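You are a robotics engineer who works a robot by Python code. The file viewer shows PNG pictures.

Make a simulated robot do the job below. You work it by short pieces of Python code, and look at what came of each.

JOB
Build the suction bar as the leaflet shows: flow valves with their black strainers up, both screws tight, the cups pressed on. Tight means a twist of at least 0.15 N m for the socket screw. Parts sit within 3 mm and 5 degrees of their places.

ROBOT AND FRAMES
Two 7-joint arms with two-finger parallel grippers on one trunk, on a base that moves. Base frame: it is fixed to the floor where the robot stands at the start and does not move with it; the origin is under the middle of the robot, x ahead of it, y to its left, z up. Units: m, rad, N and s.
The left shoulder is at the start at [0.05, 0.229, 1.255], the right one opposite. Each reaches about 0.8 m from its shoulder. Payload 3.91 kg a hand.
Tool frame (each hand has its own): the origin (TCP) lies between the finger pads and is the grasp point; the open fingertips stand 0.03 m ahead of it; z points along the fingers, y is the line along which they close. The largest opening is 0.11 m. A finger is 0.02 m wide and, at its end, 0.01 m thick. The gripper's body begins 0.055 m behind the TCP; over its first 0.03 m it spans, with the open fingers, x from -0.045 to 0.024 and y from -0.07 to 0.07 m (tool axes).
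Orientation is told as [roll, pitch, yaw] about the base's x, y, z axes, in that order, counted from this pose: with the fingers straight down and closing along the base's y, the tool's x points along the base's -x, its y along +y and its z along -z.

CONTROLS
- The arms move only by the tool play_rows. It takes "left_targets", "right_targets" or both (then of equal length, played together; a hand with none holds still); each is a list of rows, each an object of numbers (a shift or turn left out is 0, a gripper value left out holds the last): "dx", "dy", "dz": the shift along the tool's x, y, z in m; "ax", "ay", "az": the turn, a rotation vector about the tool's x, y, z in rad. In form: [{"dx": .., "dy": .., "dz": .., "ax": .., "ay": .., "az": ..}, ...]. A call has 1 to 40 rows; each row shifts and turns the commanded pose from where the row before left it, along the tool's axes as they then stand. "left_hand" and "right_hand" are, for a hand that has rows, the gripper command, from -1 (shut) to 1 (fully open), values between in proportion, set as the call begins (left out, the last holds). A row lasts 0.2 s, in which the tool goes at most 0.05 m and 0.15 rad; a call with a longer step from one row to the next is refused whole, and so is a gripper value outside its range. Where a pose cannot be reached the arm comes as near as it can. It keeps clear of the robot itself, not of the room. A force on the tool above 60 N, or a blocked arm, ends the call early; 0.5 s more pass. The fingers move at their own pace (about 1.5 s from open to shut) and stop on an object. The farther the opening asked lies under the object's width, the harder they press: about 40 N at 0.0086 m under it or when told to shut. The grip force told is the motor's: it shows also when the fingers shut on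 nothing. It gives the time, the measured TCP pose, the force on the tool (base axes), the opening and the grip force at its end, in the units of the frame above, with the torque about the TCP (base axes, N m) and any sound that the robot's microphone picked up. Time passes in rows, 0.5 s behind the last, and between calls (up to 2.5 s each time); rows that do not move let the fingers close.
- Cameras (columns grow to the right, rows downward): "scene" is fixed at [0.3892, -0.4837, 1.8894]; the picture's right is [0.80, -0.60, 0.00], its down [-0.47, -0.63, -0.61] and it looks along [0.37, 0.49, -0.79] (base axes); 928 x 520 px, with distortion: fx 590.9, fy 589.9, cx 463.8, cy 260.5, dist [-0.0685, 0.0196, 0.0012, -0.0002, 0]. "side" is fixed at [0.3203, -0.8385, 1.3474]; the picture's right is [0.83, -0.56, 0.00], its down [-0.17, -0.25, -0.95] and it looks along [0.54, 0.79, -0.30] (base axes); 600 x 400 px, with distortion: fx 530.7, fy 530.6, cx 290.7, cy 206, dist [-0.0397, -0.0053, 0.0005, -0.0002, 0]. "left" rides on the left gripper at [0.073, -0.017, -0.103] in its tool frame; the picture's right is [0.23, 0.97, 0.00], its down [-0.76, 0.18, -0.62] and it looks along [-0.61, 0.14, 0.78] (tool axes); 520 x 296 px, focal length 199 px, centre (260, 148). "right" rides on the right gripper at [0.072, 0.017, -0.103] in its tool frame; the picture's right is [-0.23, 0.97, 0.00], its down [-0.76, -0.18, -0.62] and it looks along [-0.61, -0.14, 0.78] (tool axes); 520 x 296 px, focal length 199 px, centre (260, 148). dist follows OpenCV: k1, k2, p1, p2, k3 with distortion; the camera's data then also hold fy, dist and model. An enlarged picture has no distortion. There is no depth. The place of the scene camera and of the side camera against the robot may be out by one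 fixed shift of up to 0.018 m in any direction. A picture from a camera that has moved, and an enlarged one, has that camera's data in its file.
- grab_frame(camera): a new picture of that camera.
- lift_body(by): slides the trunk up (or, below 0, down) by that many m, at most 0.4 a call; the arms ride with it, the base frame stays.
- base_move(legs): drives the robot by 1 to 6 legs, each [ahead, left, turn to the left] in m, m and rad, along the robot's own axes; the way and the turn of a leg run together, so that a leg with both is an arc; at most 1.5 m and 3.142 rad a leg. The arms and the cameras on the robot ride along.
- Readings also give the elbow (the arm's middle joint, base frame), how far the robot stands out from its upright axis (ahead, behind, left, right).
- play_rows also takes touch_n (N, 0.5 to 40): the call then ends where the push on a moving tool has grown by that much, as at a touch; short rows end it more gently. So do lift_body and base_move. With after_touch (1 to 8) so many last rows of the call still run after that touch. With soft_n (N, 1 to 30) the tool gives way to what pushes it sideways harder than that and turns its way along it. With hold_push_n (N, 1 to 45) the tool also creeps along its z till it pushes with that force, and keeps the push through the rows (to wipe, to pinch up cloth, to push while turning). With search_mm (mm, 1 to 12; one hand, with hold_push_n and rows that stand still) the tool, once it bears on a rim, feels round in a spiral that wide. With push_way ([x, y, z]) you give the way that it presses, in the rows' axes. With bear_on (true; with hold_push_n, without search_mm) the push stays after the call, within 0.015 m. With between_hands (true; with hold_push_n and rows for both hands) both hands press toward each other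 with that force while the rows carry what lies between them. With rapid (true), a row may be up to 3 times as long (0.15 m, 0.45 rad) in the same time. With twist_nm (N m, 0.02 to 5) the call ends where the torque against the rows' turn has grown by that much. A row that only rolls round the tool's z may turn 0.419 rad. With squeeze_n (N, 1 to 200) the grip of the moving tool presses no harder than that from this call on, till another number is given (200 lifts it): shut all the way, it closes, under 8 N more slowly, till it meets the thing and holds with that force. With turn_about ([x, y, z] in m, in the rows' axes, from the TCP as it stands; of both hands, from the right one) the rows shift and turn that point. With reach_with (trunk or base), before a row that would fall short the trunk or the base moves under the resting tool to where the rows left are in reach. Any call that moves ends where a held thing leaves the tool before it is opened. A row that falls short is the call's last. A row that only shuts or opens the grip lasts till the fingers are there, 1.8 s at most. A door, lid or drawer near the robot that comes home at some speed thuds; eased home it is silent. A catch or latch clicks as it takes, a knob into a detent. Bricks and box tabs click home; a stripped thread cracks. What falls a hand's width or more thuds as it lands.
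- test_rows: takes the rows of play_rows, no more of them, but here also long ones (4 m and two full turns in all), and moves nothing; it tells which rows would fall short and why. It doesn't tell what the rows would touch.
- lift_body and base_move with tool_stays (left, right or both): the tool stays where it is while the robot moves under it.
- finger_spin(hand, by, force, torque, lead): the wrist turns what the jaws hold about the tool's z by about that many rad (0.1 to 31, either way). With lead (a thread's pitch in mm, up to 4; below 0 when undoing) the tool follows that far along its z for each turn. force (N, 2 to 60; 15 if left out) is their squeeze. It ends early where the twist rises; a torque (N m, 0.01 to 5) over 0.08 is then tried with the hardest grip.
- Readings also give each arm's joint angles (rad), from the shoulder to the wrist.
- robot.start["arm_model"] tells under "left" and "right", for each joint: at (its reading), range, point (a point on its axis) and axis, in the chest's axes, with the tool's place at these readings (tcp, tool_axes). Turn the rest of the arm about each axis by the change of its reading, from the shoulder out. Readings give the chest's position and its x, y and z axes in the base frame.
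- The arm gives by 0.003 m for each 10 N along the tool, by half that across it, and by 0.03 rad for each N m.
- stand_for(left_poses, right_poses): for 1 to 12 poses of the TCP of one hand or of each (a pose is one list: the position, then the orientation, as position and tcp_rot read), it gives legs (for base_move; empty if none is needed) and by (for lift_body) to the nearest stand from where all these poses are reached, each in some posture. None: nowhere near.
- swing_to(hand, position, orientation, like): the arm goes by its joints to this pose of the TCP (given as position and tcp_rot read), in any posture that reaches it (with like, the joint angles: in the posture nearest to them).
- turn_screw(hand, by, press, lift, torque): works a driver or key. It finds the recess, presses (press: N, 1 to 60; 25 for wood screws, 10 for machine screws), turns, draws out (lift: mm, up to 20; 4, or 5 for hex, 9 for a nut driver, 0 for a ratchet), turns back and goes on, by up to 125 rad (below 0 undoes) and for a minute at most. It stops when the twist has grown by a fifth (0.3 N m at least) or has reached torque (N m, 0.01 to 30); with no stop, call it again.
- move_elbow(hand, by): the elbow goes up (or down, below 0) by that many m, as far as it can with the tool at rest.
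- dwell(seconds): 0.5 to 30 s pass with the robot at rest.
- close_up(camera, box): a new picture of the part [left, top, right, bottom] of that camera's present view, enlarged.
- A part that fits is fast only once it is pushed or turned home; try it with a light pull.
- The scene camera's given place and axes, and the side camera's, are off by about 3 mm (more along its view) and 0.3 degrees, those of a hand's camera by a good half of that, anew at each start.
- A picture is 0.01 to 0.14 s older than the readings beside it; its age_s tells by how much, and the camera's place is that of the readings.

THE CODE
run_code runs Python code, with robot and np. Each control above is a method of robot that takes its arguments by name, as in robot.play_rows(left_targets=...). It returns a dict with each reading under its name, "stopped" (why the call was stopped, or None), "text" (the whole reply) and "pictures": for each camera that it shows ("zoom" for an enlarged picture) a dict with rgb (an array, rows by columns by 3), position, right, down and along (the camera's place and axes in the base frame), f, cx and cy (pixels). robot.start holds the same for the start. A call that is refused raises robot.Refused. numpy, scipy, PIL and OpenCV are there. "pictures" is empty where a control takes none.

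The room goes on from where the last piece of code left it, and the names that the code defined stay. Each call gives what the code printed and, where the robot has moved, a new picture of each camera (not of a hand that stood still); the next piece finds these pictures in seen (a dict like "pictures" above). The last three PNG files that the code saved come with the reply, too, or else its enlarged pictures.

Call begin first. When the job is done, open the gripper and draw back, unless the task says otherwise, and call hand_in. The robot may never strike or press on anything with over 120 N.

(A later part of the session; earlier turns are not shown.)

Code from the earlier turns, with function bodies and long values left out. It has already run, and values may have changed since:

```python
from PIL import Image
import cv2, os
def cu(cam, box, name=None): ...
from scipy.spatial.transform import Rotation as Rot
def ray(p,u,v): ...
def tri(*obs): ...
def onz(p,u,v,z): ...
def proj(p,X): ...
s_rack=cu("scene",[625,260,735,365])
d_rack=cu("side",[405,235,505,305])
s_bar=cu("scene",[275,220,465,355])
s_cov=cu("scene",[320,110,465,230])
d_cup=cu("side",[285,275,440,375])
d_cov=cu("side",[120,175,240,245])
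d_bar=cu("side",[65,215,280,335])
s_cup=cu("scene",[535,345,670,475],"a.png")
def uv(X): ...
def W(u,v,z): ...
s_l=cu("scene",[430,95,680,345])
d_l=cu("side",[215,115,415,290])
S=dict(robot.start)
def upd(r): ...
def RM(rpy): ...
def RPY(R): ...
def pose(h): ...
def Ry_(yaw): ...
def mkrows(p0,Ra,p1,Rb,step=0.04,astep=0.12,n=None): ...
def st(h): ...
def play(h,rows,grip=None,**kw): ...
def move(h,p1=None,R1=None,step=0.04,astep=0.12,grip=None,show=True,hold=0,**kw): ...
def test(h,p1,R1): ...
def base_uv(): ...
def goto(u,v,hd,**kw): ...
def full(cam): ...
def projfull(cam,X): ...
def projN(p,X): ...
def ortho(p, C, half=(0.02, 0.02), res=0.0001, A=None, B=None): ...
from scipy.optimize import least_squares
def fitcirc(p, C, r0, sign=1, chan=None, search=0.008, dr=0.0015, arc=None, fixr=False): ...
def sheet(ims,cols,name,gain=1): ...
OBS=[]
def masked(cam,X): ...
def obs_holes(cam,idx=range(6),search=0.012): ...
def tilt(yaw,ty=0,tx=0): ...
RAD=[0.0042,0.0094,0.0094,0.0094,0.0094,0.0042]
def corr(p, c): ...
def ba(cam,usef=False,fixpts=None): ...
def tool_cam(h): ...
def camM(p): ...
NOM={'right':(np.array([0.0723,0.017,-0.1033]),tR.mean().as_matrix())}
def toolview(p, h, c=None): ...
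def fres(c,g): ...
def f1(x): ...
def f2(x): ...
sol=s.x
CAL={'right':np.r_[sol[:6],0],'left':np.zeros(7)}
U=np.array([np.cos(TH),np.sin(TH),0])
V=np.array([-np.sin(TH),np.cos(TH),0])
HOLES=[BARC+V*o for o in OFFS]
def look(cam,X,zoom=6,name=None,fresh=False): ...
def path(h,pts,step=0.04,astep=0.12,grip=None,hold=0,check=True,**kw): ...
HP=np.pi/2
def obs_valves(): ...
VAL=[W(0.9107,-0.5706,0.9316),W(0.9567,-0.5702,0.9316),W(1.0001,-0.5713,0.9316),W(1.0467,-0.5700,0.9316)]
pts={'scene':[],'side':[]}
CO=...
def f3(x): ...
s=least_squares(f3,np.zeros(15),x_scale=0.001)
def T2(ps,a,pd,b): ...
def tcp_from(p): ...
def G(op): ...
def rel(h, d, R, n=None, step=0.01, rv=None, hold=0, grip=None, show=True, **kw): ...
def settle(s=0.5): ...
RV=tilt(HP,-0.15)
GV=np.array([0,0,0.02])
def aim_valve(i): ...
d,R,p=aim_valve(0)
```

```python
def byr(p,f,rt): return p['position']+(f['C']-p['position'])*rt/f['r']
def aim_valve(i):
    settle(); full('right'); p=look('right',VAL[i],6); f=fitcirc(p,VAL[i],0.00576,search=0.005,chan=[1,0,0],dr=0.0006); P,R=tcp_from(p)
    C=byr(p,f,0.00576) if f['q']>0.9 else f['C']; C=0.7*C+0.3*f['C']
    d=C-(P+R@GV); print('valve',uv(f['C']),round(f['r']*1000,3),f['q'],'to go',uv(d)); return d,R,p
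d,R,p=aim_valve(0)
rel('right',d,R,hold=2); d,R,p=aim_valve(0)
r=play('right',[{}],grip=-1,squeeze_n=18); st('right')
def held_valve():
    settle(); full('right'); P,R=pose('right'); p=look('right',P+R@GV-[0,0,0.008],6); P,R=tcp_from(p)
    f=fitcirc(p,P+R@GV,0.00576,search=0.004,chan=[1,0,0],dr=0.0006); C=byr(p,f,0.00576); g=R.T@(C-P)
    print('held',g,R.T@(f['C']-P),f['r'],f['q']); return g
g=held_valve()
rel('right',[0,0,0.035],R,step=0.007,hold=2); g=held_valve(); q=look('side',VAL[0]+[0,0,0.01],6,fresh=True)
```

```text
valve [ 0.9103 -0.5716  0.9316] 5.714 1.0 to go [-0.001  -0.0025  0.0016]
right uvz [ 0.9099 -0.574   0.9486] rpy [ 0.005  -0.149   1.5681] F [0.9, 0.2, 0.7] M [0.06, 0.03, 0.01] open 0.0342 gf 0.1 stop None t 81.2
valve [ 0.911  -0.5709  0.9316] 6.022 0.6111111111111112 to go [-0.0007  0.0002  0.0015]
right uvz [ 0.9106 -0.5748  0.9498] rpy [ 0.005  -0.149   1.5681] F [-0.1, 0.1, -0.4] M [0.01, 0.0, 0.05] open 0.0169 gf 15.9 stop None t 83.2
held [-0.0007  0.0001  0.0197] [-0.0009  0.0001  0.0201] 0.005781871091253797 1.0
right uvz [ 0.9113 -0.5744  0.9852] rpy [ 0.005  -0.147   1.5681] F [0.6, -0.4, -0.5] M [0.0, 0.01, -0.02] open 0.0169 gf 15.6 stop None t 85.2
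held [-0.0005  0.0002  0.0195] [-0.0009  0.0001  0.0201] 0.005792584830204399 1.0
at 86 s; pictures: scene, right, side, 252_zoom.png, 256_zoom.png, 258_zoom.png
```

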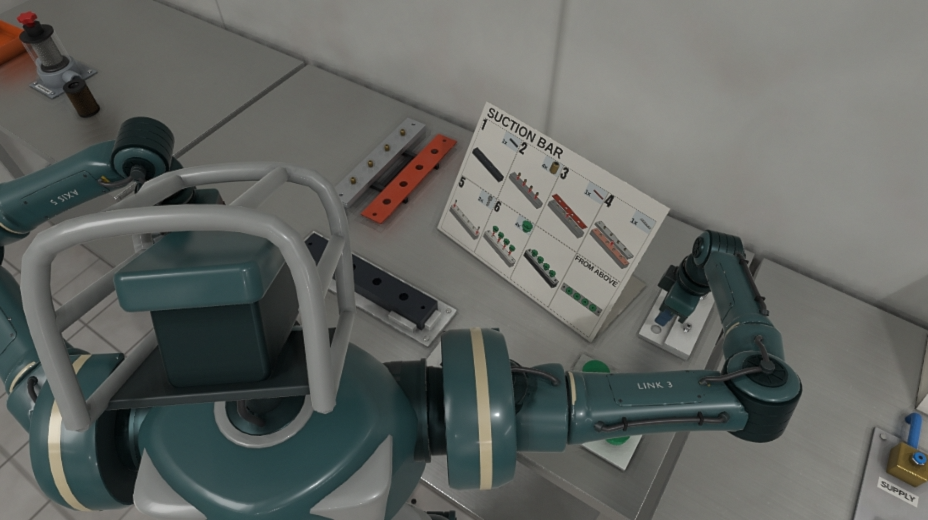

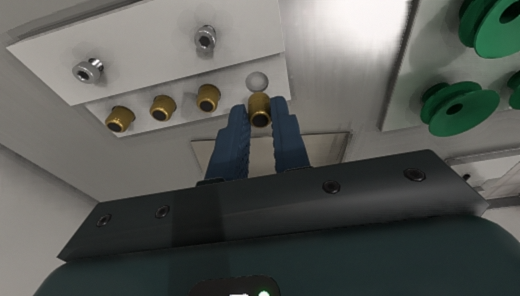

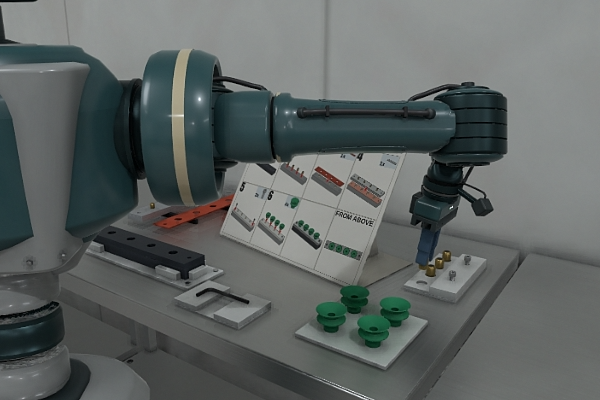

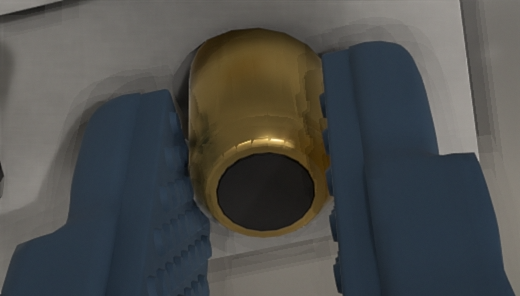

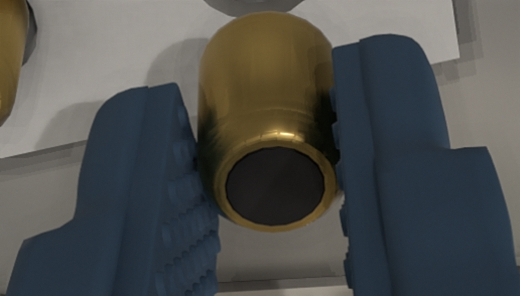

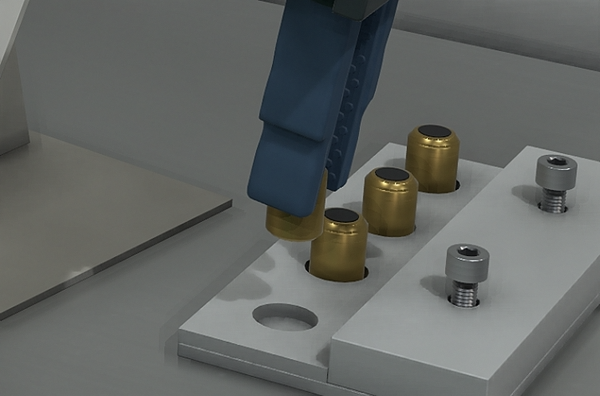

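```python
LV=0.025
def hole_in_view(i,h='right',others=True):
    settle(); full(h); out=[]
    for j in range(6):
        if abs(j-i)>1 or j<i: continue
        p=look(h,HOLES[j],5)
        if p is None: continue
        f=fitcirc(p,HOLES[j],RAD[j],search=0.004,dr=0.0008)
        if f is None: continue
        C=byr(p,f,RAD[j]); print('hole',j,uv(f['C']-HOLES[j])*1000,uv(C-HOLES[j])*1000,round(f['r']*1000,3),f['q']); out.append((j,p,f,C))
    return out
rs=[[],[]]
for o in OBS:
    if o['f']['q']>0.95:
        q=corr(o['p'],CAL['right']); e=sol[15:].reshape(-1,6)[o['pose']]; q=corr(q,np.r_[e,0])
        f=fitcirc(q,HOLES[o['id']],RAD[o['id']],search=0); rs[int(0<o['id']<5)].append(f['r'])
print([ (np.median(x),np.std(x)) for x in rs]); RAD=[np.median(rs[0])]+[np.median(rs[1])]*4+[np.median(rs[0])]
def over_hole(i,dv=0.0,dz=0.012): return HOLES[i]+V*dv+[0,0,LV+dz]-RV@GV
r=path('right',[(W(0.90,-0.61,1.02),RV),(W(0.72,-0.58,1.04),RV),(W(0.69,-0.2,1.04),RV),(over_hole(1,0.008,0.025),RV)],hold=2)
hv=hole_in_view(1)
```

```text
[(np.float64(0.004140569626084345), np.float64(2.275199033277884e-05)), (np.float64(0.009347415139577526), np.float64(2.173838119961952e-05))]
right uvz [0.6889 0.073  1.0079] rpy [-0.002  -0.15    1.5691] F [0.1, 1.5, -0.5] M [-0.01, -0.01, -0.03] open 0.0169 gf 15.8 stop None t 91.1
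   elbow [ 0.7003 -0.2551  1.2041] q [1.407, 0.009, -1.494, 1.038, 1.374, -1.403, 0.105]
hole 1 [0.4622 0.0785 0.    ] [ 0.3468 -0.4626  1.0793] 9.412 1.0
at 92 s; pictures: scene, right, side, 264_zoom.png
```

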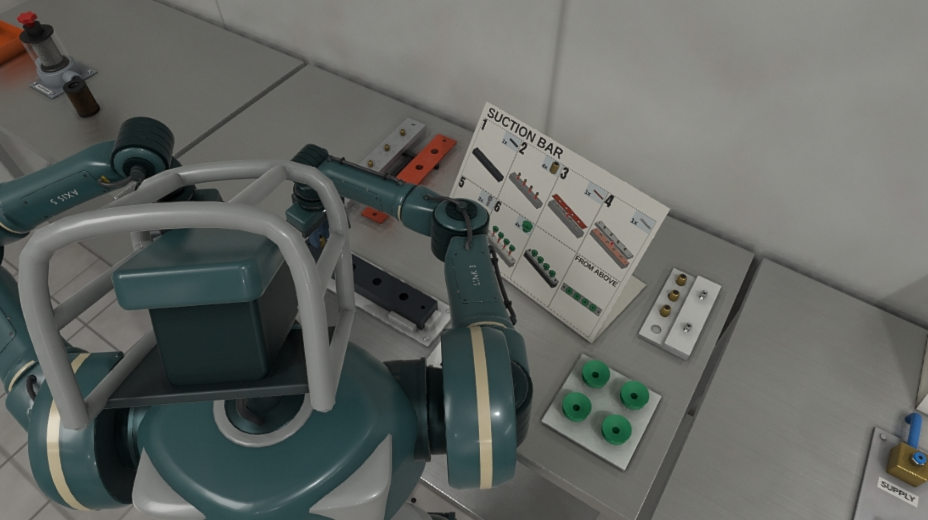

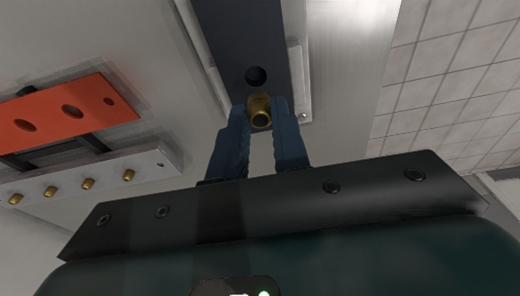

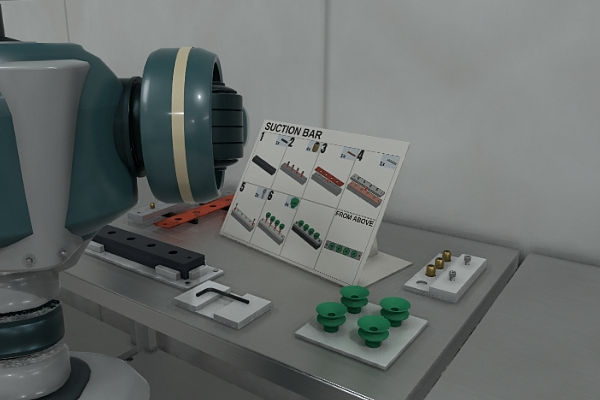

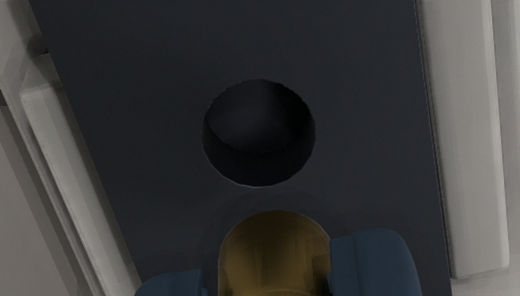

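```python
j,p,f,C=hv[0]; P,R=tcp_from(p); C=0.6*C+0.4*f['C']
d=C+[0,0,LV+0.004]-(P+R@g); print(uv(d))
rel('right',d,R,step=0.006,hold=2,touch_n=4)
def check_hole(i,g):
    settle(); full('right'); p=look('right',HOLES[i]+[0,0,0.008],6); P,R=tcp_from(p)
    f=fitcirc(p,HOLES[i],RAD[i],search=0,dr=0.002,arc=(-np.pi/2-1.2,-np.pi/2+1.2),fixr=True)
    top=P+R@g; print('valve top',uv(top),'hole',uv(f['C']),f['q'],'off mm',uv(f['C']-top)*1000)
    im=np.clip(p['rgb']*1.8,0,255).astype(np.uint8).copy()
    for c,rr,col in[(f['C'],RAD[i],(255,0,0)),(top-[0,0,LV-0.002],0.0087,(0,255,0)),(top,0.00576,(0,255,0))]:
        for t in np.linspace(0,6.283,40):
            q=proj(p,c+rr*(np.cos(t)*U+np.sin(t)*V)); cv2.circle(im,(int(q[0]),int(q[1])),1,col,-1)
    Image.fromarray(im).save('a.png'); return f['C']-top,R
d,R=check_hole(1,g)
```

```text
[ 0.0005 -0.0079 -0.0192]
right uvz [0.6903 0.0658 0.9906] rpy [-0.002  -0.15    1.5691] F [-0.1, 0.4, -0.5] M [-0.03, 0.0, 0.0] open 0.0169 gf 15.8 stop None t 93.0
valve top [0.6902 0.0687 0.9723] hole [0.6905 0.0689 0.9415] 0.9722222222222222 off mm [  0.3505   0.1579 -30.841 ]
at 94 s; pictures: scene, right, side, a.png
```

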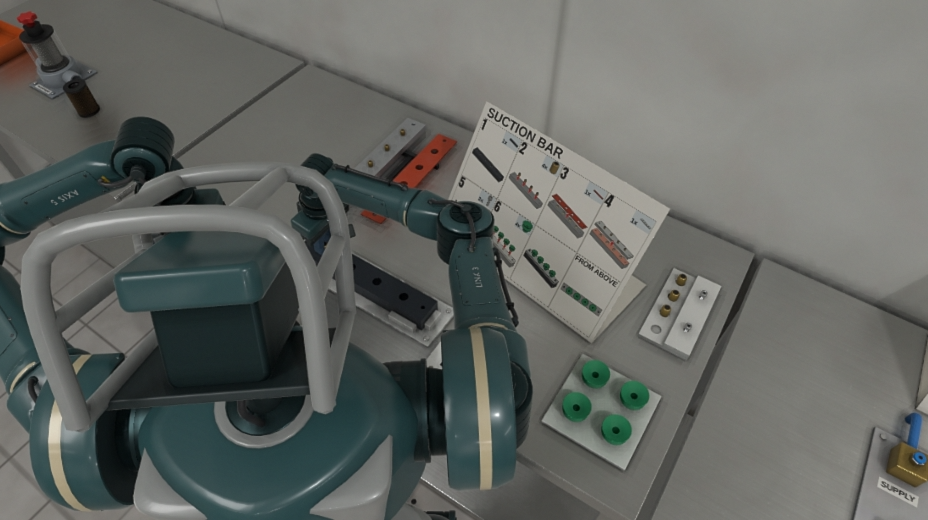

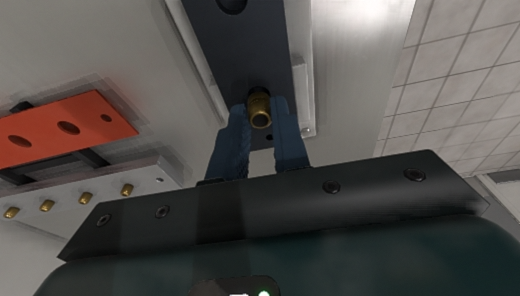

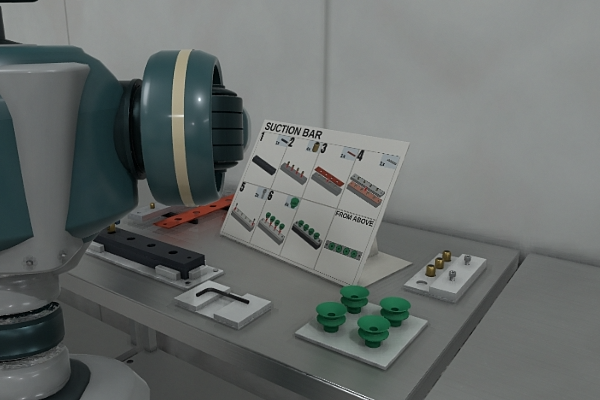

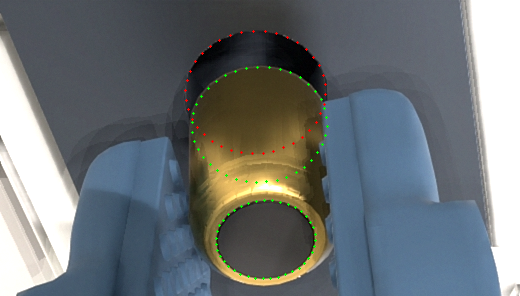

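```python
rel('right',[d[0],d[1],0],R,hold=1)
r=rel('right',[0,0,-0.021],R,step=0.0015,touch_n=4); print(r['text'])
settle(1); st('right'); P,R=pose('right'); print(uv(P+R@g)); full('right'); p=look('right',HOLES[1]+[0,0,0.008],6)
```

```text
right uvz [0.6903 0.0658 0.9906] rpy [-0.     -0.15    1.5691] F [0.5, 0.0, 0.1] M [-0.01, 0.02, 0.01] open 0.0169 gf 15.2 stop None t 94.0
right uvz [0.6908 0.0659 0.9863] rpy [-0.002  -0.148   1.5691] F [0.5, -0.6, -0.5] M [-0.03, 0.0, 0.02] open 0.0169 gf 15.2 stop stopped in row 7 (right hand): the force on the tool changed by as much as was asked; the commanded pose now lies on the row's line, as far along as the tool got t 95.9
clock: 95.9
left_position: [0.4062, 0.1695, 1.2439]
left_tcp_rot: [0.001, 0.0, 1.003]
left_ft_force: [-0.8, -0.5, -0.1]
left_moment: [0.0, 0.0, 0.0]
left_opening: 0.1102
left_gripper_force: 0.0
left_joint angles: [1.88, 0.805, -1.234, 2.147, -1.063, 1.901, -1.676]
left_elbow: [0.1492, 0.2792, 1.3289]
right_position: [0.6245, 0.3025, 0.9863]
right_tcp_rot: [-0.002, -0.148, 1.925]
right_ft_force: [0.5, -0.6, -0.5]
right_moment: [-0.03, 0.0, 0.02]
right_opening: 0.0169
right_gripper_force: 15.2
right_joint angles: [1.388, 0.031, -1.534, 1.066, 1.377, -1.361, 0.115]
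right_elbow: [0.7496, 0.0002, 1.1945]
right joints allow a turn about the tool's z of: [2.967, -3.142]
trunk travel left (down, up): [-0.472, 0.031]
robot x, y, heading: [0.3725, -0.1769, 1.0]
stands out: [0.596, 0.295, 0.506, 0.295]
chest position: [0.3749, -0.1828, 1.2512]
chest axes: [[0.5387, 0.8425, 0.0001], [-0.8425, 0.5387, 0.0], [0.0, -0.0001, 1.0]]
stops so far: 1
stopped in row 7 (right hand): the force on the tool changed by as much as was asked; the commanded pose now lies on the row's line, as far along as the tool got
right uvz [0.6908 0.0658 0.9862] rpy [-0.     -0.15    1.5691] F [0.6, 0.3, 0.0] M [0.05, -0.02, 0.0] open 0.0169 gf 15.5 stop None t 96.9
[0.6907 0.0692 0.967 ]
at 97 s; pictures: scene, right, side, 275_zoom.png
```

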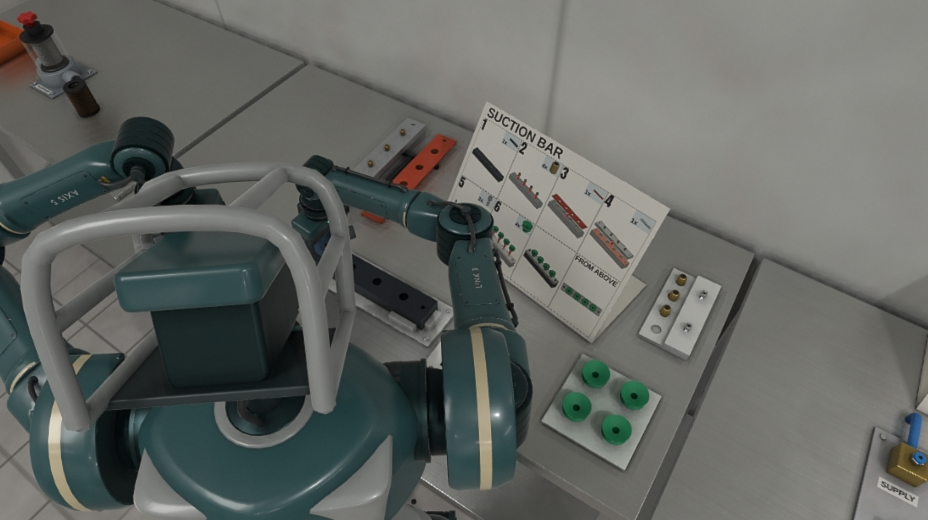

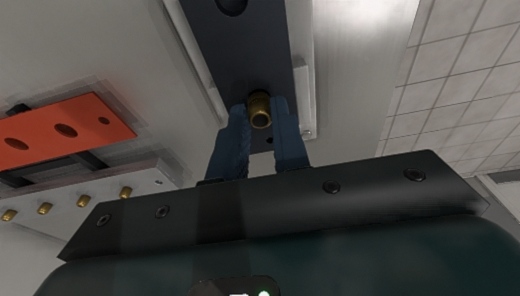

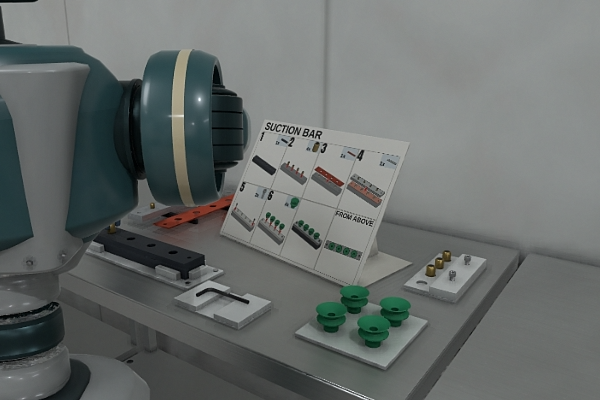

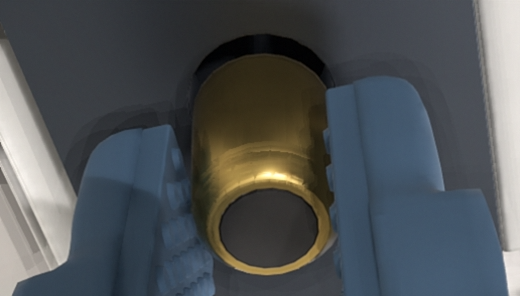

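```python
def bar_pose(h,idx,arcs={}):
    # shift that brings this picture's pose onto the bar's known holes
    obs=[]
    for j in idx:
        p=look(h,HOLES[j],5)
        if p is None: continue
        f=fitcirc(p,HOLES[j],RAD[j],search=0 if j in arcs else 0.003,dr=0.002 if j in arcs else 0.0008,arc=arcs.get(j),fixr=j in arcs)
        if f is None or f['q']<0.8: print('no fit',j,f and f['q']); continue
        obs.append((j,p,f)); print('  hole',j,uv(f['C']-HOLES[j])*1000,round(f['r']*1000,3),f['q'])
    return obs
NEAR=(-np.pi/2-1.0,-np.pi/2+1.0)
ob=bar_pose('right',[0,1,2],{1:NEAR})
p=look('right',HOLES[1]+[0,0,0.008],6); P,R=tcp_from(p); top=P+R@g; print(uv(top))
for L in (0.022,0.023,0.024,0.025):
    f=fitcirc(p,top-[0,0,L],0.0087,sign=-1,search=0,dr=0.0012,arc=(-np.pi/2-1.3,-np.pi/2+1.3),chan=[1,0,0]); print(L,uv(f['C']-top)*1000,f['r'],f['q'])
rel('right',-0.0012*V+[0,0,0.001],R,hold=1)
r=rel('right',[0,0,-0.017],R,step=0.0015,touch_n=4)
settle(1); st('right'); P,R=pose('right'); print(uv(P+R@g)); full('right'); p=look('right',HOLES[1]+[0,0,0.008],6)
```

```text
no fit 0 0.6527777777777778
  hole 1 [-0.1035  0.0469  0.    ] 9.347 1.0
no fit 2 0.5
[0.6901 0.0698 0.9677]
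0.022 [ -0.1032  -0.6505 -22.    ] 0.00878170157022851 1.0
0.023 [  0.0193  -0.0031 -23.    ] 0.008840767695579262 1.0
0.024 [  0.1463   0.6523 -24.    ] 0.008905194841791244 1.0
0.025 [  0.2701   1.3155 -25.    ] 0.008975426232941472 1.0
right uvz [0.6904 0.065  0.9881] rpy [-0.002  -0.15    1.5691] F [-0.2, -0.2, 0.5] M [0.0, -0.01, -0.01] open 0.0169 gf 15.7 stop None t 97.3
right uvz [0.6906 0.0645 0.9748] rpy [-0.     -0.15    1.5691] F [-1.1, -0.9, 0.8] M [-0.02, 0.02, 0.01] open 0.0169 gf 15.4 stop stopped in row 12 (right hand): the force on the tool changed by as much as was asked; the commanded pose now lies on the row's line, as far along as the tool got t 100.3
right uvz [0.6906 0.0645 0.9748] rpy [-0.     -0.15    1.5691] F [0.2, -0.9, 0.9] M [-0.04, 0.01, -0.01] open 0.0169 gf 15.9 stop None t 101.3
[0.6904 0.0679 0.9556]
at 101 s; pictures: scene, right, side, 279_zoom.png, 280_zoom.png, 285_zoom.png
```

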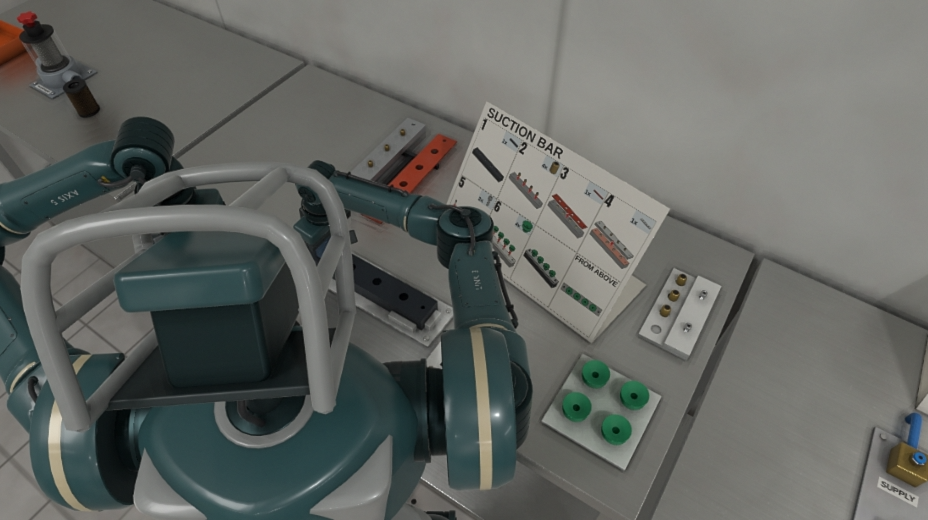

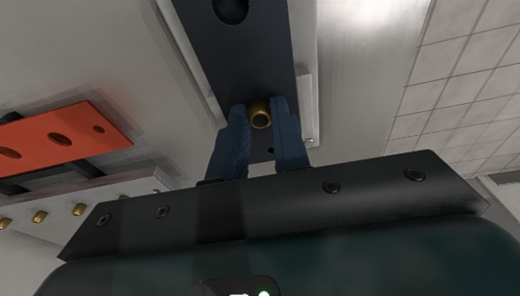

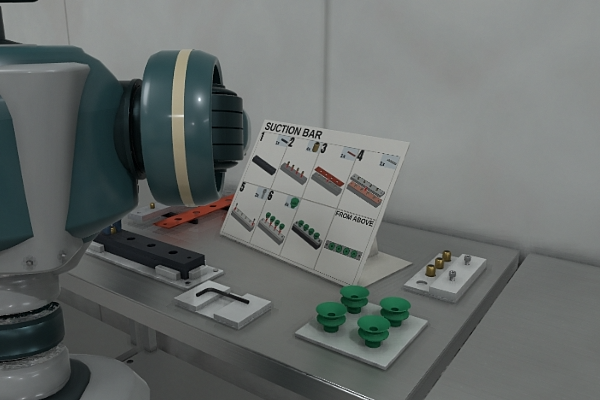

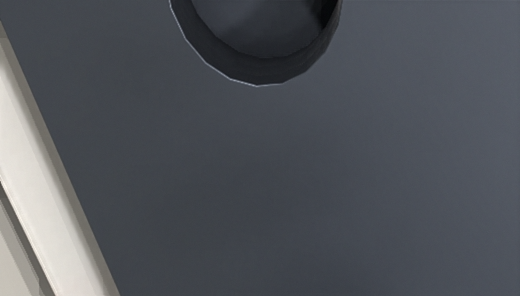

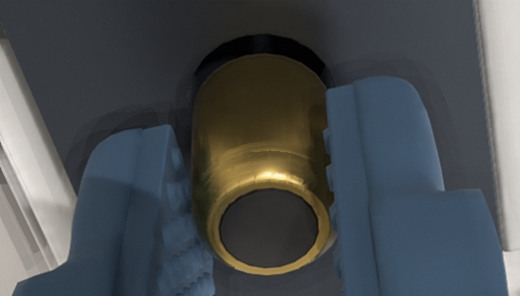

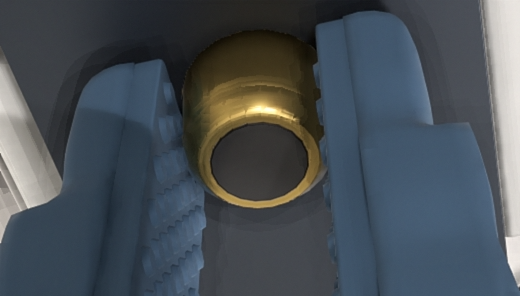

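```python
r=rel('right',[0,0,-0.005],R,step=0.001,touch_n=9); P,R=pose('right'); print(uv(P+R@g))
r=play('right',[{}],grip=G(0.032)); st('right')
rel('right',[0,0,0.03],R,step=0.01,hold=2)
def seated(i):
    settle(); full('right'); X=HOLES[i]+[0,0,0.013]; p=look('right',X,6); f=fitcirc(p,X,0.00576,search=0.004,chan=[1,0,0],dr=0.0006)
    print('strainer',uv(f['C']-HOLES[i])*1000,uv(byr(p,f,0.00576)-HOLES[i])*1000,f['q'])
seated(1)
```

```text
right uvz [0.6907 0.0648 0.9747] rpy [-0.     -0.15    1.5691] F [0.2, -2.7, 7.9] M [-0.09, 0.0, 0.0] open 0.0169 gf 15.3 stop None t 102.4
[0.6905 0.0682 0.9555]
right uvz [0.6908 0.0647 0.9748] rpy [-0.     -0.15    1.5691] F [0.2, -0.9, 0.4] M [0.03, -0.01, -0.02] open 0.0319 gf 0.0 stop None t 103.8
right uvz [0.69   0.066  0.9988] rpy [-0.     -0.15    1.5691] F [0.2, 0.2, -0.2] M [-0.01, 0.04, 0.03] open 0.0319 gf 0.0 stop None t 104.9
strainer [ 0.4285  1.5765 13.    ] [ 0.2207  0.5051 14.6697] 1.0
at 105 s; pictures: scene, right, side, 292_zoom.png
```

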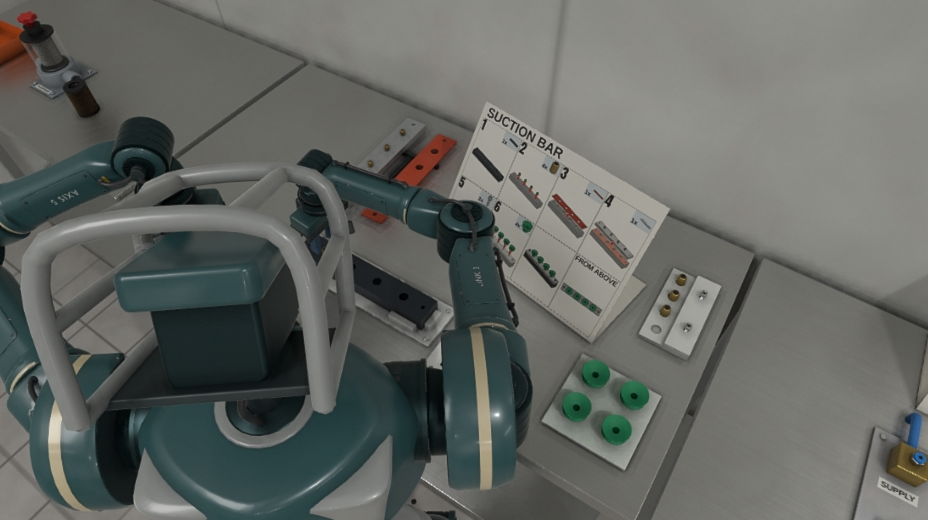

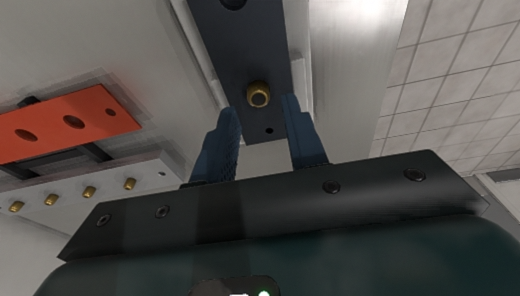

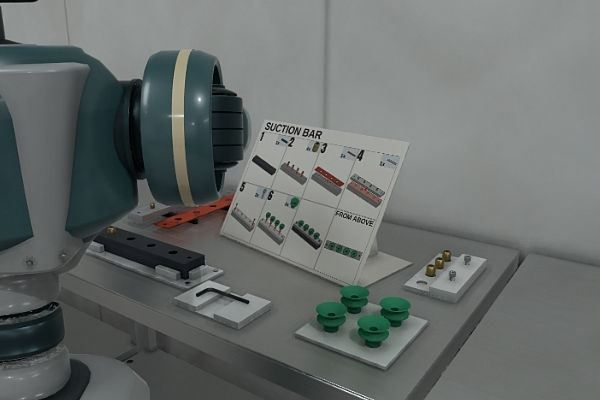

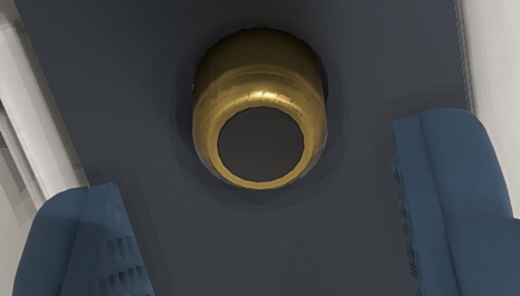

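```python
def up(h,dz=0.05):
    P,R=pose(h); return (P+[0,0,dz],R)
def pick_valve(i):
    pre=VAL[i]-RV@GV
    path('right',[(pre+[0,0,0.05]-0.035*V,RV),(pre+[0,0,0.025],RV)],grip=G(0.033),hold=3,step=0.03)
    d,R,p=aim_valve(i)
    r=rel('right',d,R,step=0.006,touch_n=5,hold=2); assert not r['stopped']
    d,R,p=aim_valve(i)
    if np.linalg.norm(d)>0.001:
        assert np.linalg.norm(d)<0.005
        rel('right',d,R,hold=2,show=False)
    play('right',[{}],grip=-1,squeeze_n=18); st('right'); assert 0.015<S['right_opening']<0.019
    rel('right',[0,0,0.035],R,step=0.007,hold=2); g=held_valve(); return g
path('right',[up('right',0.04),(W(0.69,-0.2,1.05),RV),(W(0.72,-0.58,1.05),RV),(W(0.90,-0.61,1.02),RV)])
g=pick_valve(1)
```

```text
right uvz [ 0.8998 -0.6084  1.0201] rpy [ 0.003  -0.152   1.5711] F [0.5, 0.0, 0.7] M [-0.01, -0.02, 0.0] open 0.0319 gf 0.0 stop None t 110.5
   elbow [ 0.6196 -0.7238  1.2612] q [1.365, 1.77, -1.559, 1.497, 1.772, -1.335, -1.234]
right uvz [ 0.9561 -0.5745  0.9806] rpy [ 0.002  -0.15    1.5691] F [-0.2, -0.1, 0.0] M [0.0, -0.01, -0.02] open 0.0329 gf 0.0 stop None t 111.9
   elbow [ 0.6773 -0.6792  1.2446] q [1.306, 1.527, -1.583, 1.232, 1.803, -1.258, -1.272]
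valve [ 0.9559 -0.5718  0.9316] 6.179 0.6388888888888888 to go [-0.0011 -0.0005 -0.0284]
right uvz [ 0.9557 -0.5759  0.9502] rpy [ 0.002  -0.15    1.5691] F [-0.2, 0.1, 0.4] M [0.0, -0.05, 0.02] open 0.0329 gf 0.0 stop None t 114.1
valve [ 0.9551 -0.5697  0.9316] 6.062 0.5694444444444444 to go [-0.0005  0.0026  0.0001]
right uvz [ 0.9569 -0.572   0.9485] rpy [-0.004  -0.145   1.5711] F [-0.6, -0.3, 0.7] M [-0.01, 0.01, 0.01] open 0.0171 gf 15.8 stop None t 116.7
right uvz [ 0.9569 -0.5727  0.9848] rpy [-0.004  -0.145   1.5711] F [-0.2, 0.0, -0.3] M [-0.02, -0.01, -0.03] open 0.0171 gf 16.0 stop None t 118.2
held [-0.0004  0.0001  0.0199] [-0.0005  0.      0.0201] 0.005768922024846649 1.0
at 119 s; pictures: scene, right, side, 300_zoom.png, 304_zoom.png, 310_zoom.png
```

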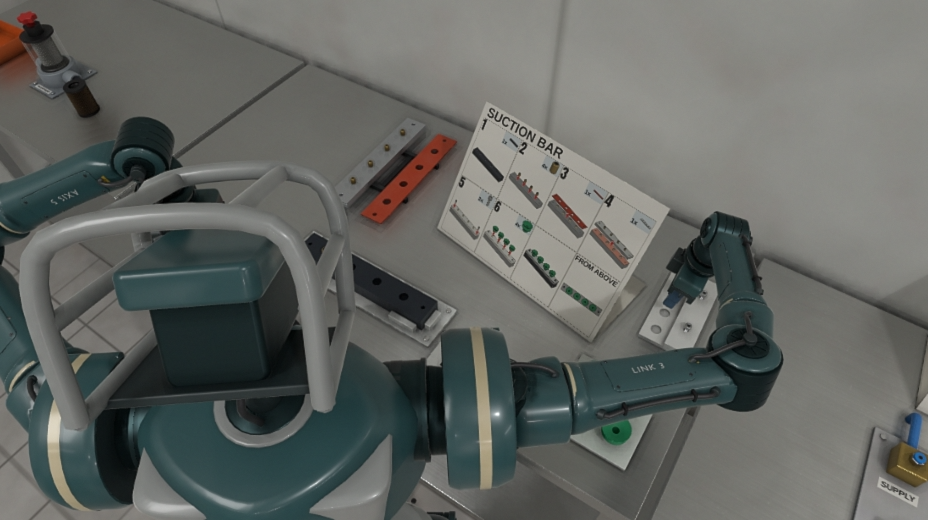

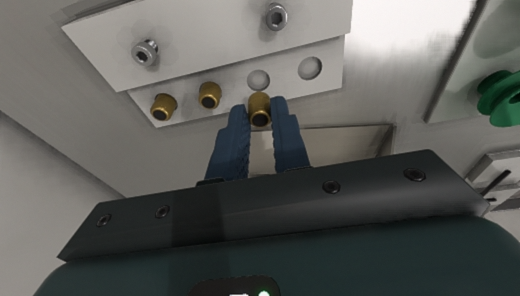

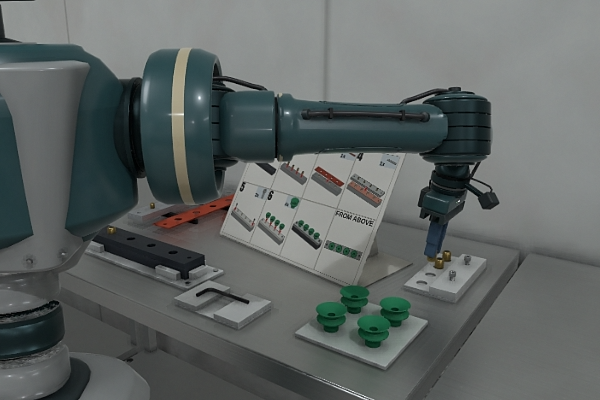

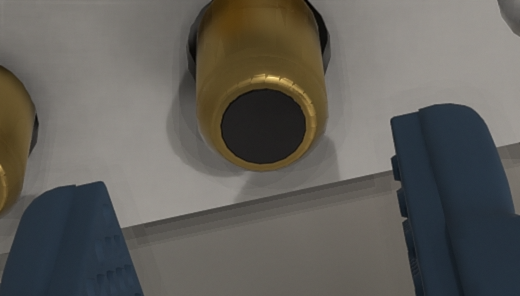

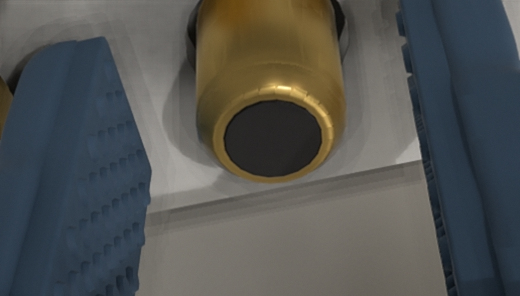

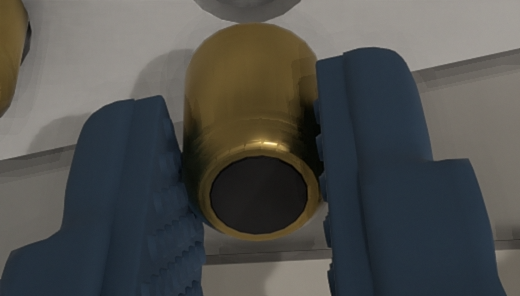

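```python
_fit=fitcirc
def fitcirc(p,C,r0,sign=1,chan=None,**kw):
    if chan==[1,0,0] and sign==1:
        q=dict(p); a=p['rgb'].astype(float); m=np.clip((a[...,0]-a[...,2]-4),0,36)*4; q['rgb']=np.stack([m]*3,-1); return _fit(q,C,r0,sign,None,**kw)
    if callable(chan):
        q=dict(p); m=chan(p['rgb'].astype(float)); q['rgb']=np.stack([m]*3,-1); return _fit(q,C,r0,sign,None,**kw)
    return _fit(p,C,r0,sign,chan,**kw)
print(held_valve())
def to_hole(i,g):
    settle(); full('right'); p=look('right',HOLES[i],6); f=fitcirc(p,HOLES[i],RAD[i],search=0.004,dr=0.0008); C=byr(p,f,RAD[i]); P,R=tcp_from(p)
    print('hole',uv(f['C']-HOLES[i])*1000,uv(C-HOLES[i])*1000,f['q']); assert f['q']>0.85
    C=0.8*C+0.2*f['C']
    d=C+[0,0,LV+0.003]-0.0005*V-(P+R@g); r=rel('right',d,R,step=0.006,hold=2,touch_n=4); assert not r['stopped']
    d,R=check_hole(i,g)
    r=rel('right',[0,0,-0.019],R,step=0.0015,touch_n=4); P,_=pose('right'); print('top',uv(P+R@g-HOLES[i])*1000); return (P+R@g-HOLES[i])[2],R
path('right',[(W(0.94,-0.61,1.02),RV),(W(0.72,-0.58,1.04),RV),(W(0.69,-0.2,1.04),RV),(over_hole(2,0.008,0.025),RV)],hold=2)
hz,R=to_hole(2,g)
```

```text
held [-0.0009 -0.0001  0.0208] [-0.0005  0.      0.0201] 0.005725677753208741 1.0
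[-0.0009 -0.0001  0.0208]
right uvz [0.6894 0.0113 1.0149] rpy [ 0.001  -0.15    1.5671] F [-0.4, -0.2, -0.2] M [0.01, 0.01, 0.0] open 0.0171 gf 15.5 stop None t 124.8
   elbow [ 0.7399 -0.3138  1.2086] q [1.426, 0.237, -1.52, 1.4, 1.395, -1.415, 0.239]
hole [-1.0727 -0.494   0.    ] [-1.0348 -0.3285 -0.3611] 0.9444444444444444
right uvz [ 0.6902 -0.0056  0.9875] rpy [ 0.001  -0.15    1.5671] F [-0.1, 0.3, -0.4] M [0.0, -0.01, 0.03] open 0.0171 gf 15.5 stop None t 127.0
valve top [ 0.69   -0.0021  0.969 ] hole [0.6906 0.0014 0.9415] 0.7638888888888888 off mm [  0.6313   3.522  -27.5494]
right uvz [ 0.691  -0.0049  0.9861] rpy [ 0.001  -0.15    1.5671] F [0.1, -0.6, 0.0] M [0.03, 0.01, -0.03] open 0.0171 gf 15.8 stop stopped in row 4 (right hand): the force on the tool changed by as much as was asked; the commanded pose now lies on the row's line, as far along as the tool got t 128.8
top [ 0.5858 -4.6861 25.0196]
at 129 s; pictures: scene, right, side, a.png
```

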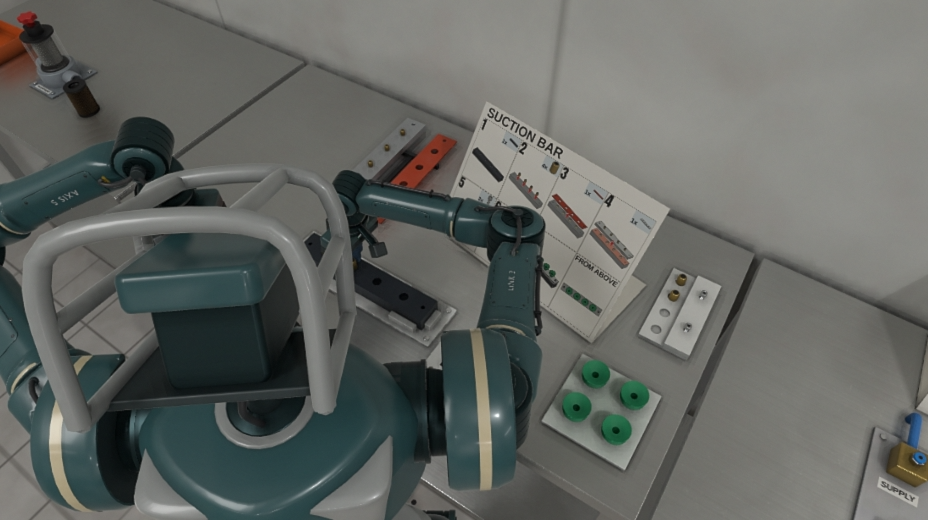

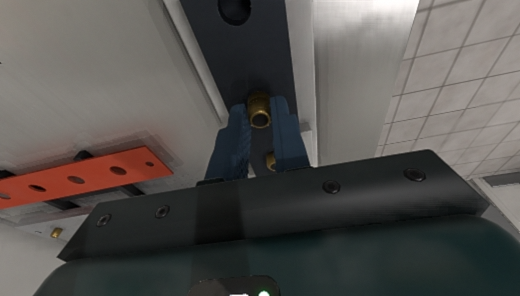

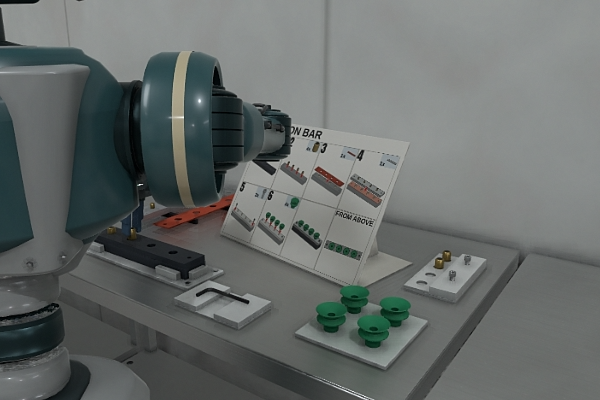

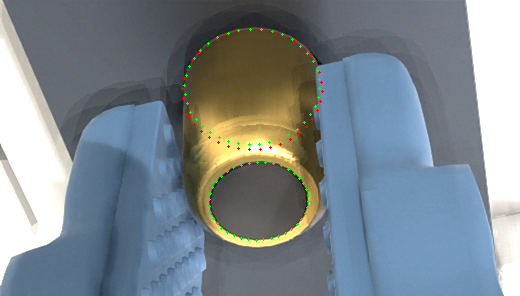

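```python
rel('right',[0,0,0.02]+0.01*V,R,step=0.01,hold=2)
def truepos(js=(2,3)):
    full('right'); ob=[]
    for j in js:
        p=look('right',HOLES[j],5)
        if p is None: continue
        f=fitcirc(p,HOLES[j],RAD[j],search=0.004,dr=0.0008)
        if f and f['q']>0.85: ob.append((j,p,f))
    P,R=tcp_from(ob[0][1])
    e=np.mean([byr(p,f,RAD[j])-HOLES[j] for j,p,f in ob],0)
    return uv(P-e)*1000,len(ob)
settle(); t0,n=truepos((2,)); r0=uv(pose('right')[0])*1000; print(t0,r0)
c=np.zeros(3)
for d in [(0,0,0),(0,2,0),(0,2,0),(0,2,0),(0,-2,0),(0,-2,0),(0,-2,0),(2,0,0),(2,0,0),(-2,0,0),(-2,0,0),(0,0,2),(0,0,2),(0,0,-2),(0,0,-2),(0,10,0),(0,-10,0)]:
    c+=d; rel('right',W(*d)/1000,R,hold=2,show=False); settle(); t,n=truepos((2,))
    print(d,'cmd',c,'seen-cmd',np.round(t-t0-c,1),'read-cmd',np.round(uv(pose('right')[0])*1000-r0-c,1),S['chest position'])
```

```text
right uvz [0.6901 0.0038 1.0063] rpy [ 0.001  -0.15    1.5671] F [0.6, -0.4, -0.5] M [0.01, 0.0, -0.03] open 0.0171 gf 15.4 stop None t 129.8
[ 690.8684    4.2062 1007.025 ] [ 689.9381    3.7101 1006.2   ]
(0, 0, 0) cmd [0. 0. 0.] seen-cmd [ 0.1 -0.1 -0. ] read-cmd [ 0.1 -0.  -0.1] [0.3748, -0.1813, 1.2504]
(0, 2, 0) cmd [0. 2. 0.] seen-cmd [-0.   0.3 -0.4] read-cmd [0.6 1.1 0.5] [0.3748, -0.1813, 1.2504]
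(0, 2, 0) cmd [0. 4. 0.] seen-cmd [-0.   1.4 -0.6] read-cmd [1.1 1.5 0. ] [0.3748, -0.1813, 1.2504]
(0, 2, 0) cmd [0. 6. 0.] seen-cmd [ 0.1  1.1 -0.6] read-cmd [ 1.3  1.3 -1. ] [0.3748, -0.1813, 1.2504]
(0, -2, 0) cmd [0. 4. 0.] seen-cmd [-0.1  1.6  0.3] read-cmd [0.7 1.8 0.6] [0.3748, -0.1813, 1.2504]
(0, -2, 0) cmd [0. 2. 0.] seen-cmd [0.2 1.3 0.2] read-cmd [0.7 1.5 0.9] [0.3747, -0.1813, 1.2504]
(0, -2, 0) cmd [0. 0. 0.] seen-cmd [ 0.3  1.2 -0.9] read-cmd [ 0.9  1.6 -1.3] [0.3747, -0.1813, 1.2504]
(2, 0, 0) cmd [2. 0. 0.] seen-cmd [ 0.5  1.3 -1. ] read-cmd [ 2.6  1.1 -1.3] [0.3748, -0.1813, 1.2504]
(2, 0, 0) cmd [4. 0. 0.] seen-cmd [ 0.8  1.6 -1.2] read-cmd [ 1.6  1.2 -1.1] [0.3748, -0.1813, 1.2504]
(-2, 0, 0) cmd [2. 0. 0.] seen-cmd [ 1.3  0.4 -0.2] read-cmd [2.4 1.2 0.7] [0.3748, -0.1813, 1.2504]
(-2, 0, 0) cmd [0. 0. 0.] seen-cmd [ 1.1  0.1 -0.2] read-cmd [1.  0.2 1.1] [0.3748, -0.1813, 1.2504]
(0, 0, 2) cmd [0. 0. 2.] seen-cmd [ 1.1  0.2 -0.3] read-cmd [ 1.7 -0.1  0.1] [0.3748, -0.1813, 1.2504]
(0, 0, 2) cmd [0. 0. 4.] seen-cmd [ 1.2  0.1 -0.5] read-cmd [ 1.4  0.  -0.2] [0.3748, -0.1813, 1.2504]
(0, 0, -2) cmd [0. 0. 2.] seen-cmd [ 0.7  1.1 -0.7] read-cmd [1.7 1.8 1.3] [0.3748, -0.1813, 1.2504]
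(0, 0, -2) cmd [0. 0. 0.] seen-cmd [-0.3  0.4 -0.9] read-cmd [0.3 0.6 0.5] [0.3748, -0.1813, 1.2504]
(0, 10, 0) cmd [ 0. 10.  0.] seen-cmd [ 0.8  0.4 -0.6] read-cmd [ 1.  -0.2  0.2] [0.3747, -0.1812, 1.2504]
(0, -10, 0) cmd [0. 0. 0.] seen-cmd [ 0.6  0.7 -0.8] read-cmd [ 1.5 -0.5  0.1] [0.3747, -0.1813, 1.2504]
at 151 s; pictures: scene, right, side, 389_zoom.png, 393_zoom.png, 397_zoom.png
```

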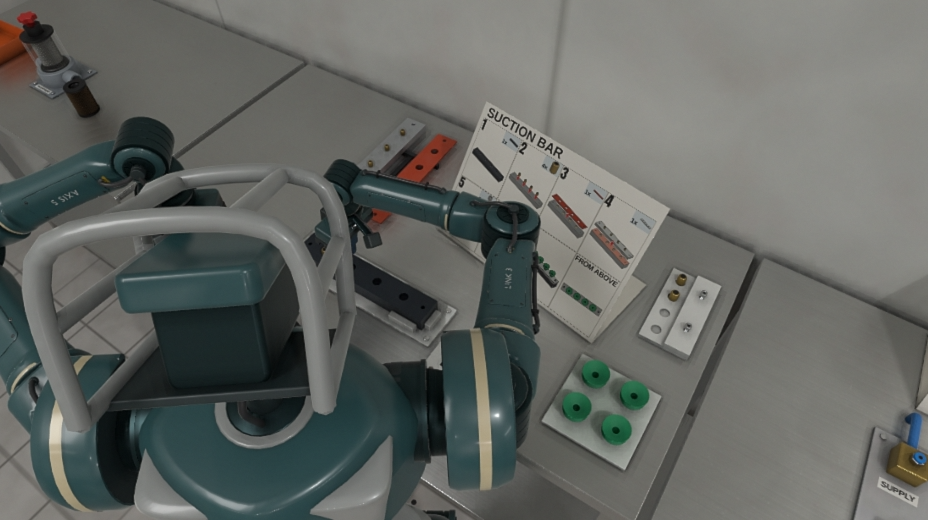

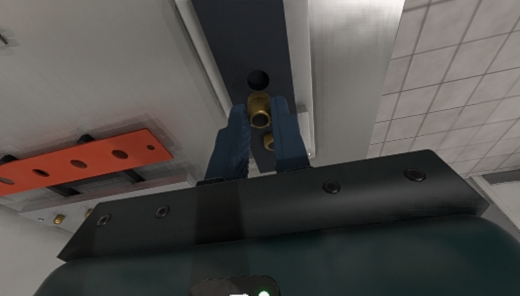

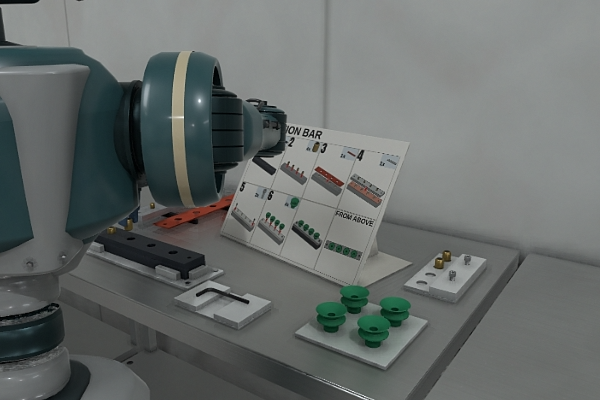

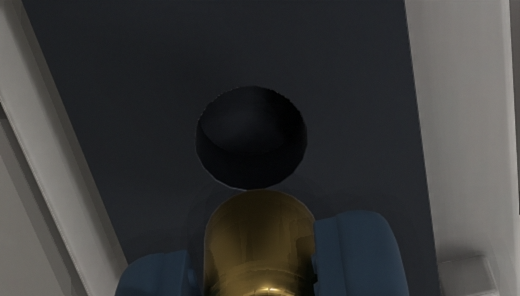

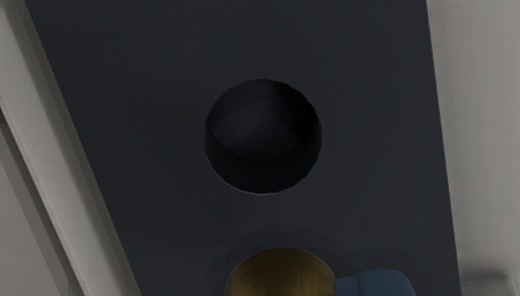

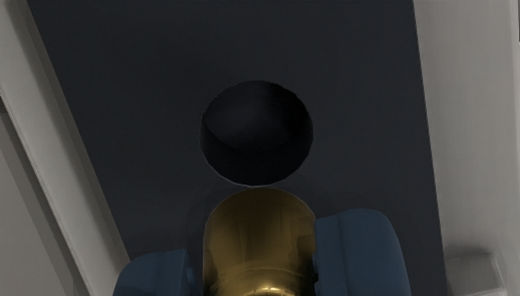

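```python
def servo_hole(i,g):
    for k in range(5):
        settle(); full('right'); p=look('right',HOLES[i],6); f=fitcirc(p,HOLES[i],RAD[i],search=0.004,dr=0.0008); C=byr(p,f,RAD[i]); P,R=tcp_from(p)
        print('hole',uv(f['C']-HOLES[i])*1000,uv(C-HOLES[i])*1000,f['q'])
        d=0.7*C+0.3*f['C']+[0,0,LV+0.02]+0.005*V-(P+R@g); print(' to go',uv(d)*1000)
        if k>0 and np.linalg.norm(d)<0.002: break
        rel('right',d,R,step=0.005,hold=1,show=False)
    r=rel('right',d-0.0055*V-[0,0,0.015],R,step=0.004,hold=1,touch_n=4,show=False); assert not r['stopped']
    for k in range(4):
        d,R=check_hole(i,g); e=d-0.0005*V; e[2]=0
        if np.linalg.norm(e)<0.00055: break
        rel('right',e,R,hold=1,show=False)
    r=rel('right',[0,0,d[2]+0.010],R,step=0.0015,touch_n=4); P,_=pose('right'); print('top',uv(P+R@g-HOLES[i])*1000); return (P+R@g-HOLES[i])[2],R
hz,R=servo_hole(2,g)
```

```text
hole [ 1.2278 -0.2352  0.    ] [ 1.186  -0.4596  0.4244] 1.0
 to go [-1.0328 -0.1571 -0.1785]
hole [0.0266 1.5362 0.    ] [-0.094   0.9133  1.1732] 1.0
 to go [-0.2222  0.531  -1.2801]
valve top [0.6911 0.0031 0.971 ] hole [0.6908 0.004  0.9415] 0.9861111111111112 off mm [ -0.3444   0.9016 -29.547 ]
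right uvz [ 0.6902 -0.0002  0.9746] rpy [ 0.001  -0.15    1.5671] F [-0.2, -0.7, 0.8] M [0.01, -0.02, -0.01] open 0.0171 gf 15.6 stop stopped in row 13 (right hand): the force on the tool changed by as much as was asked; the commanded pose now lies on the row's line, as far along as the tool got t 157.4
top [-0.1905  0.0063 13.5216]
at 157 s; pictures: scene, right, side, a.png
```

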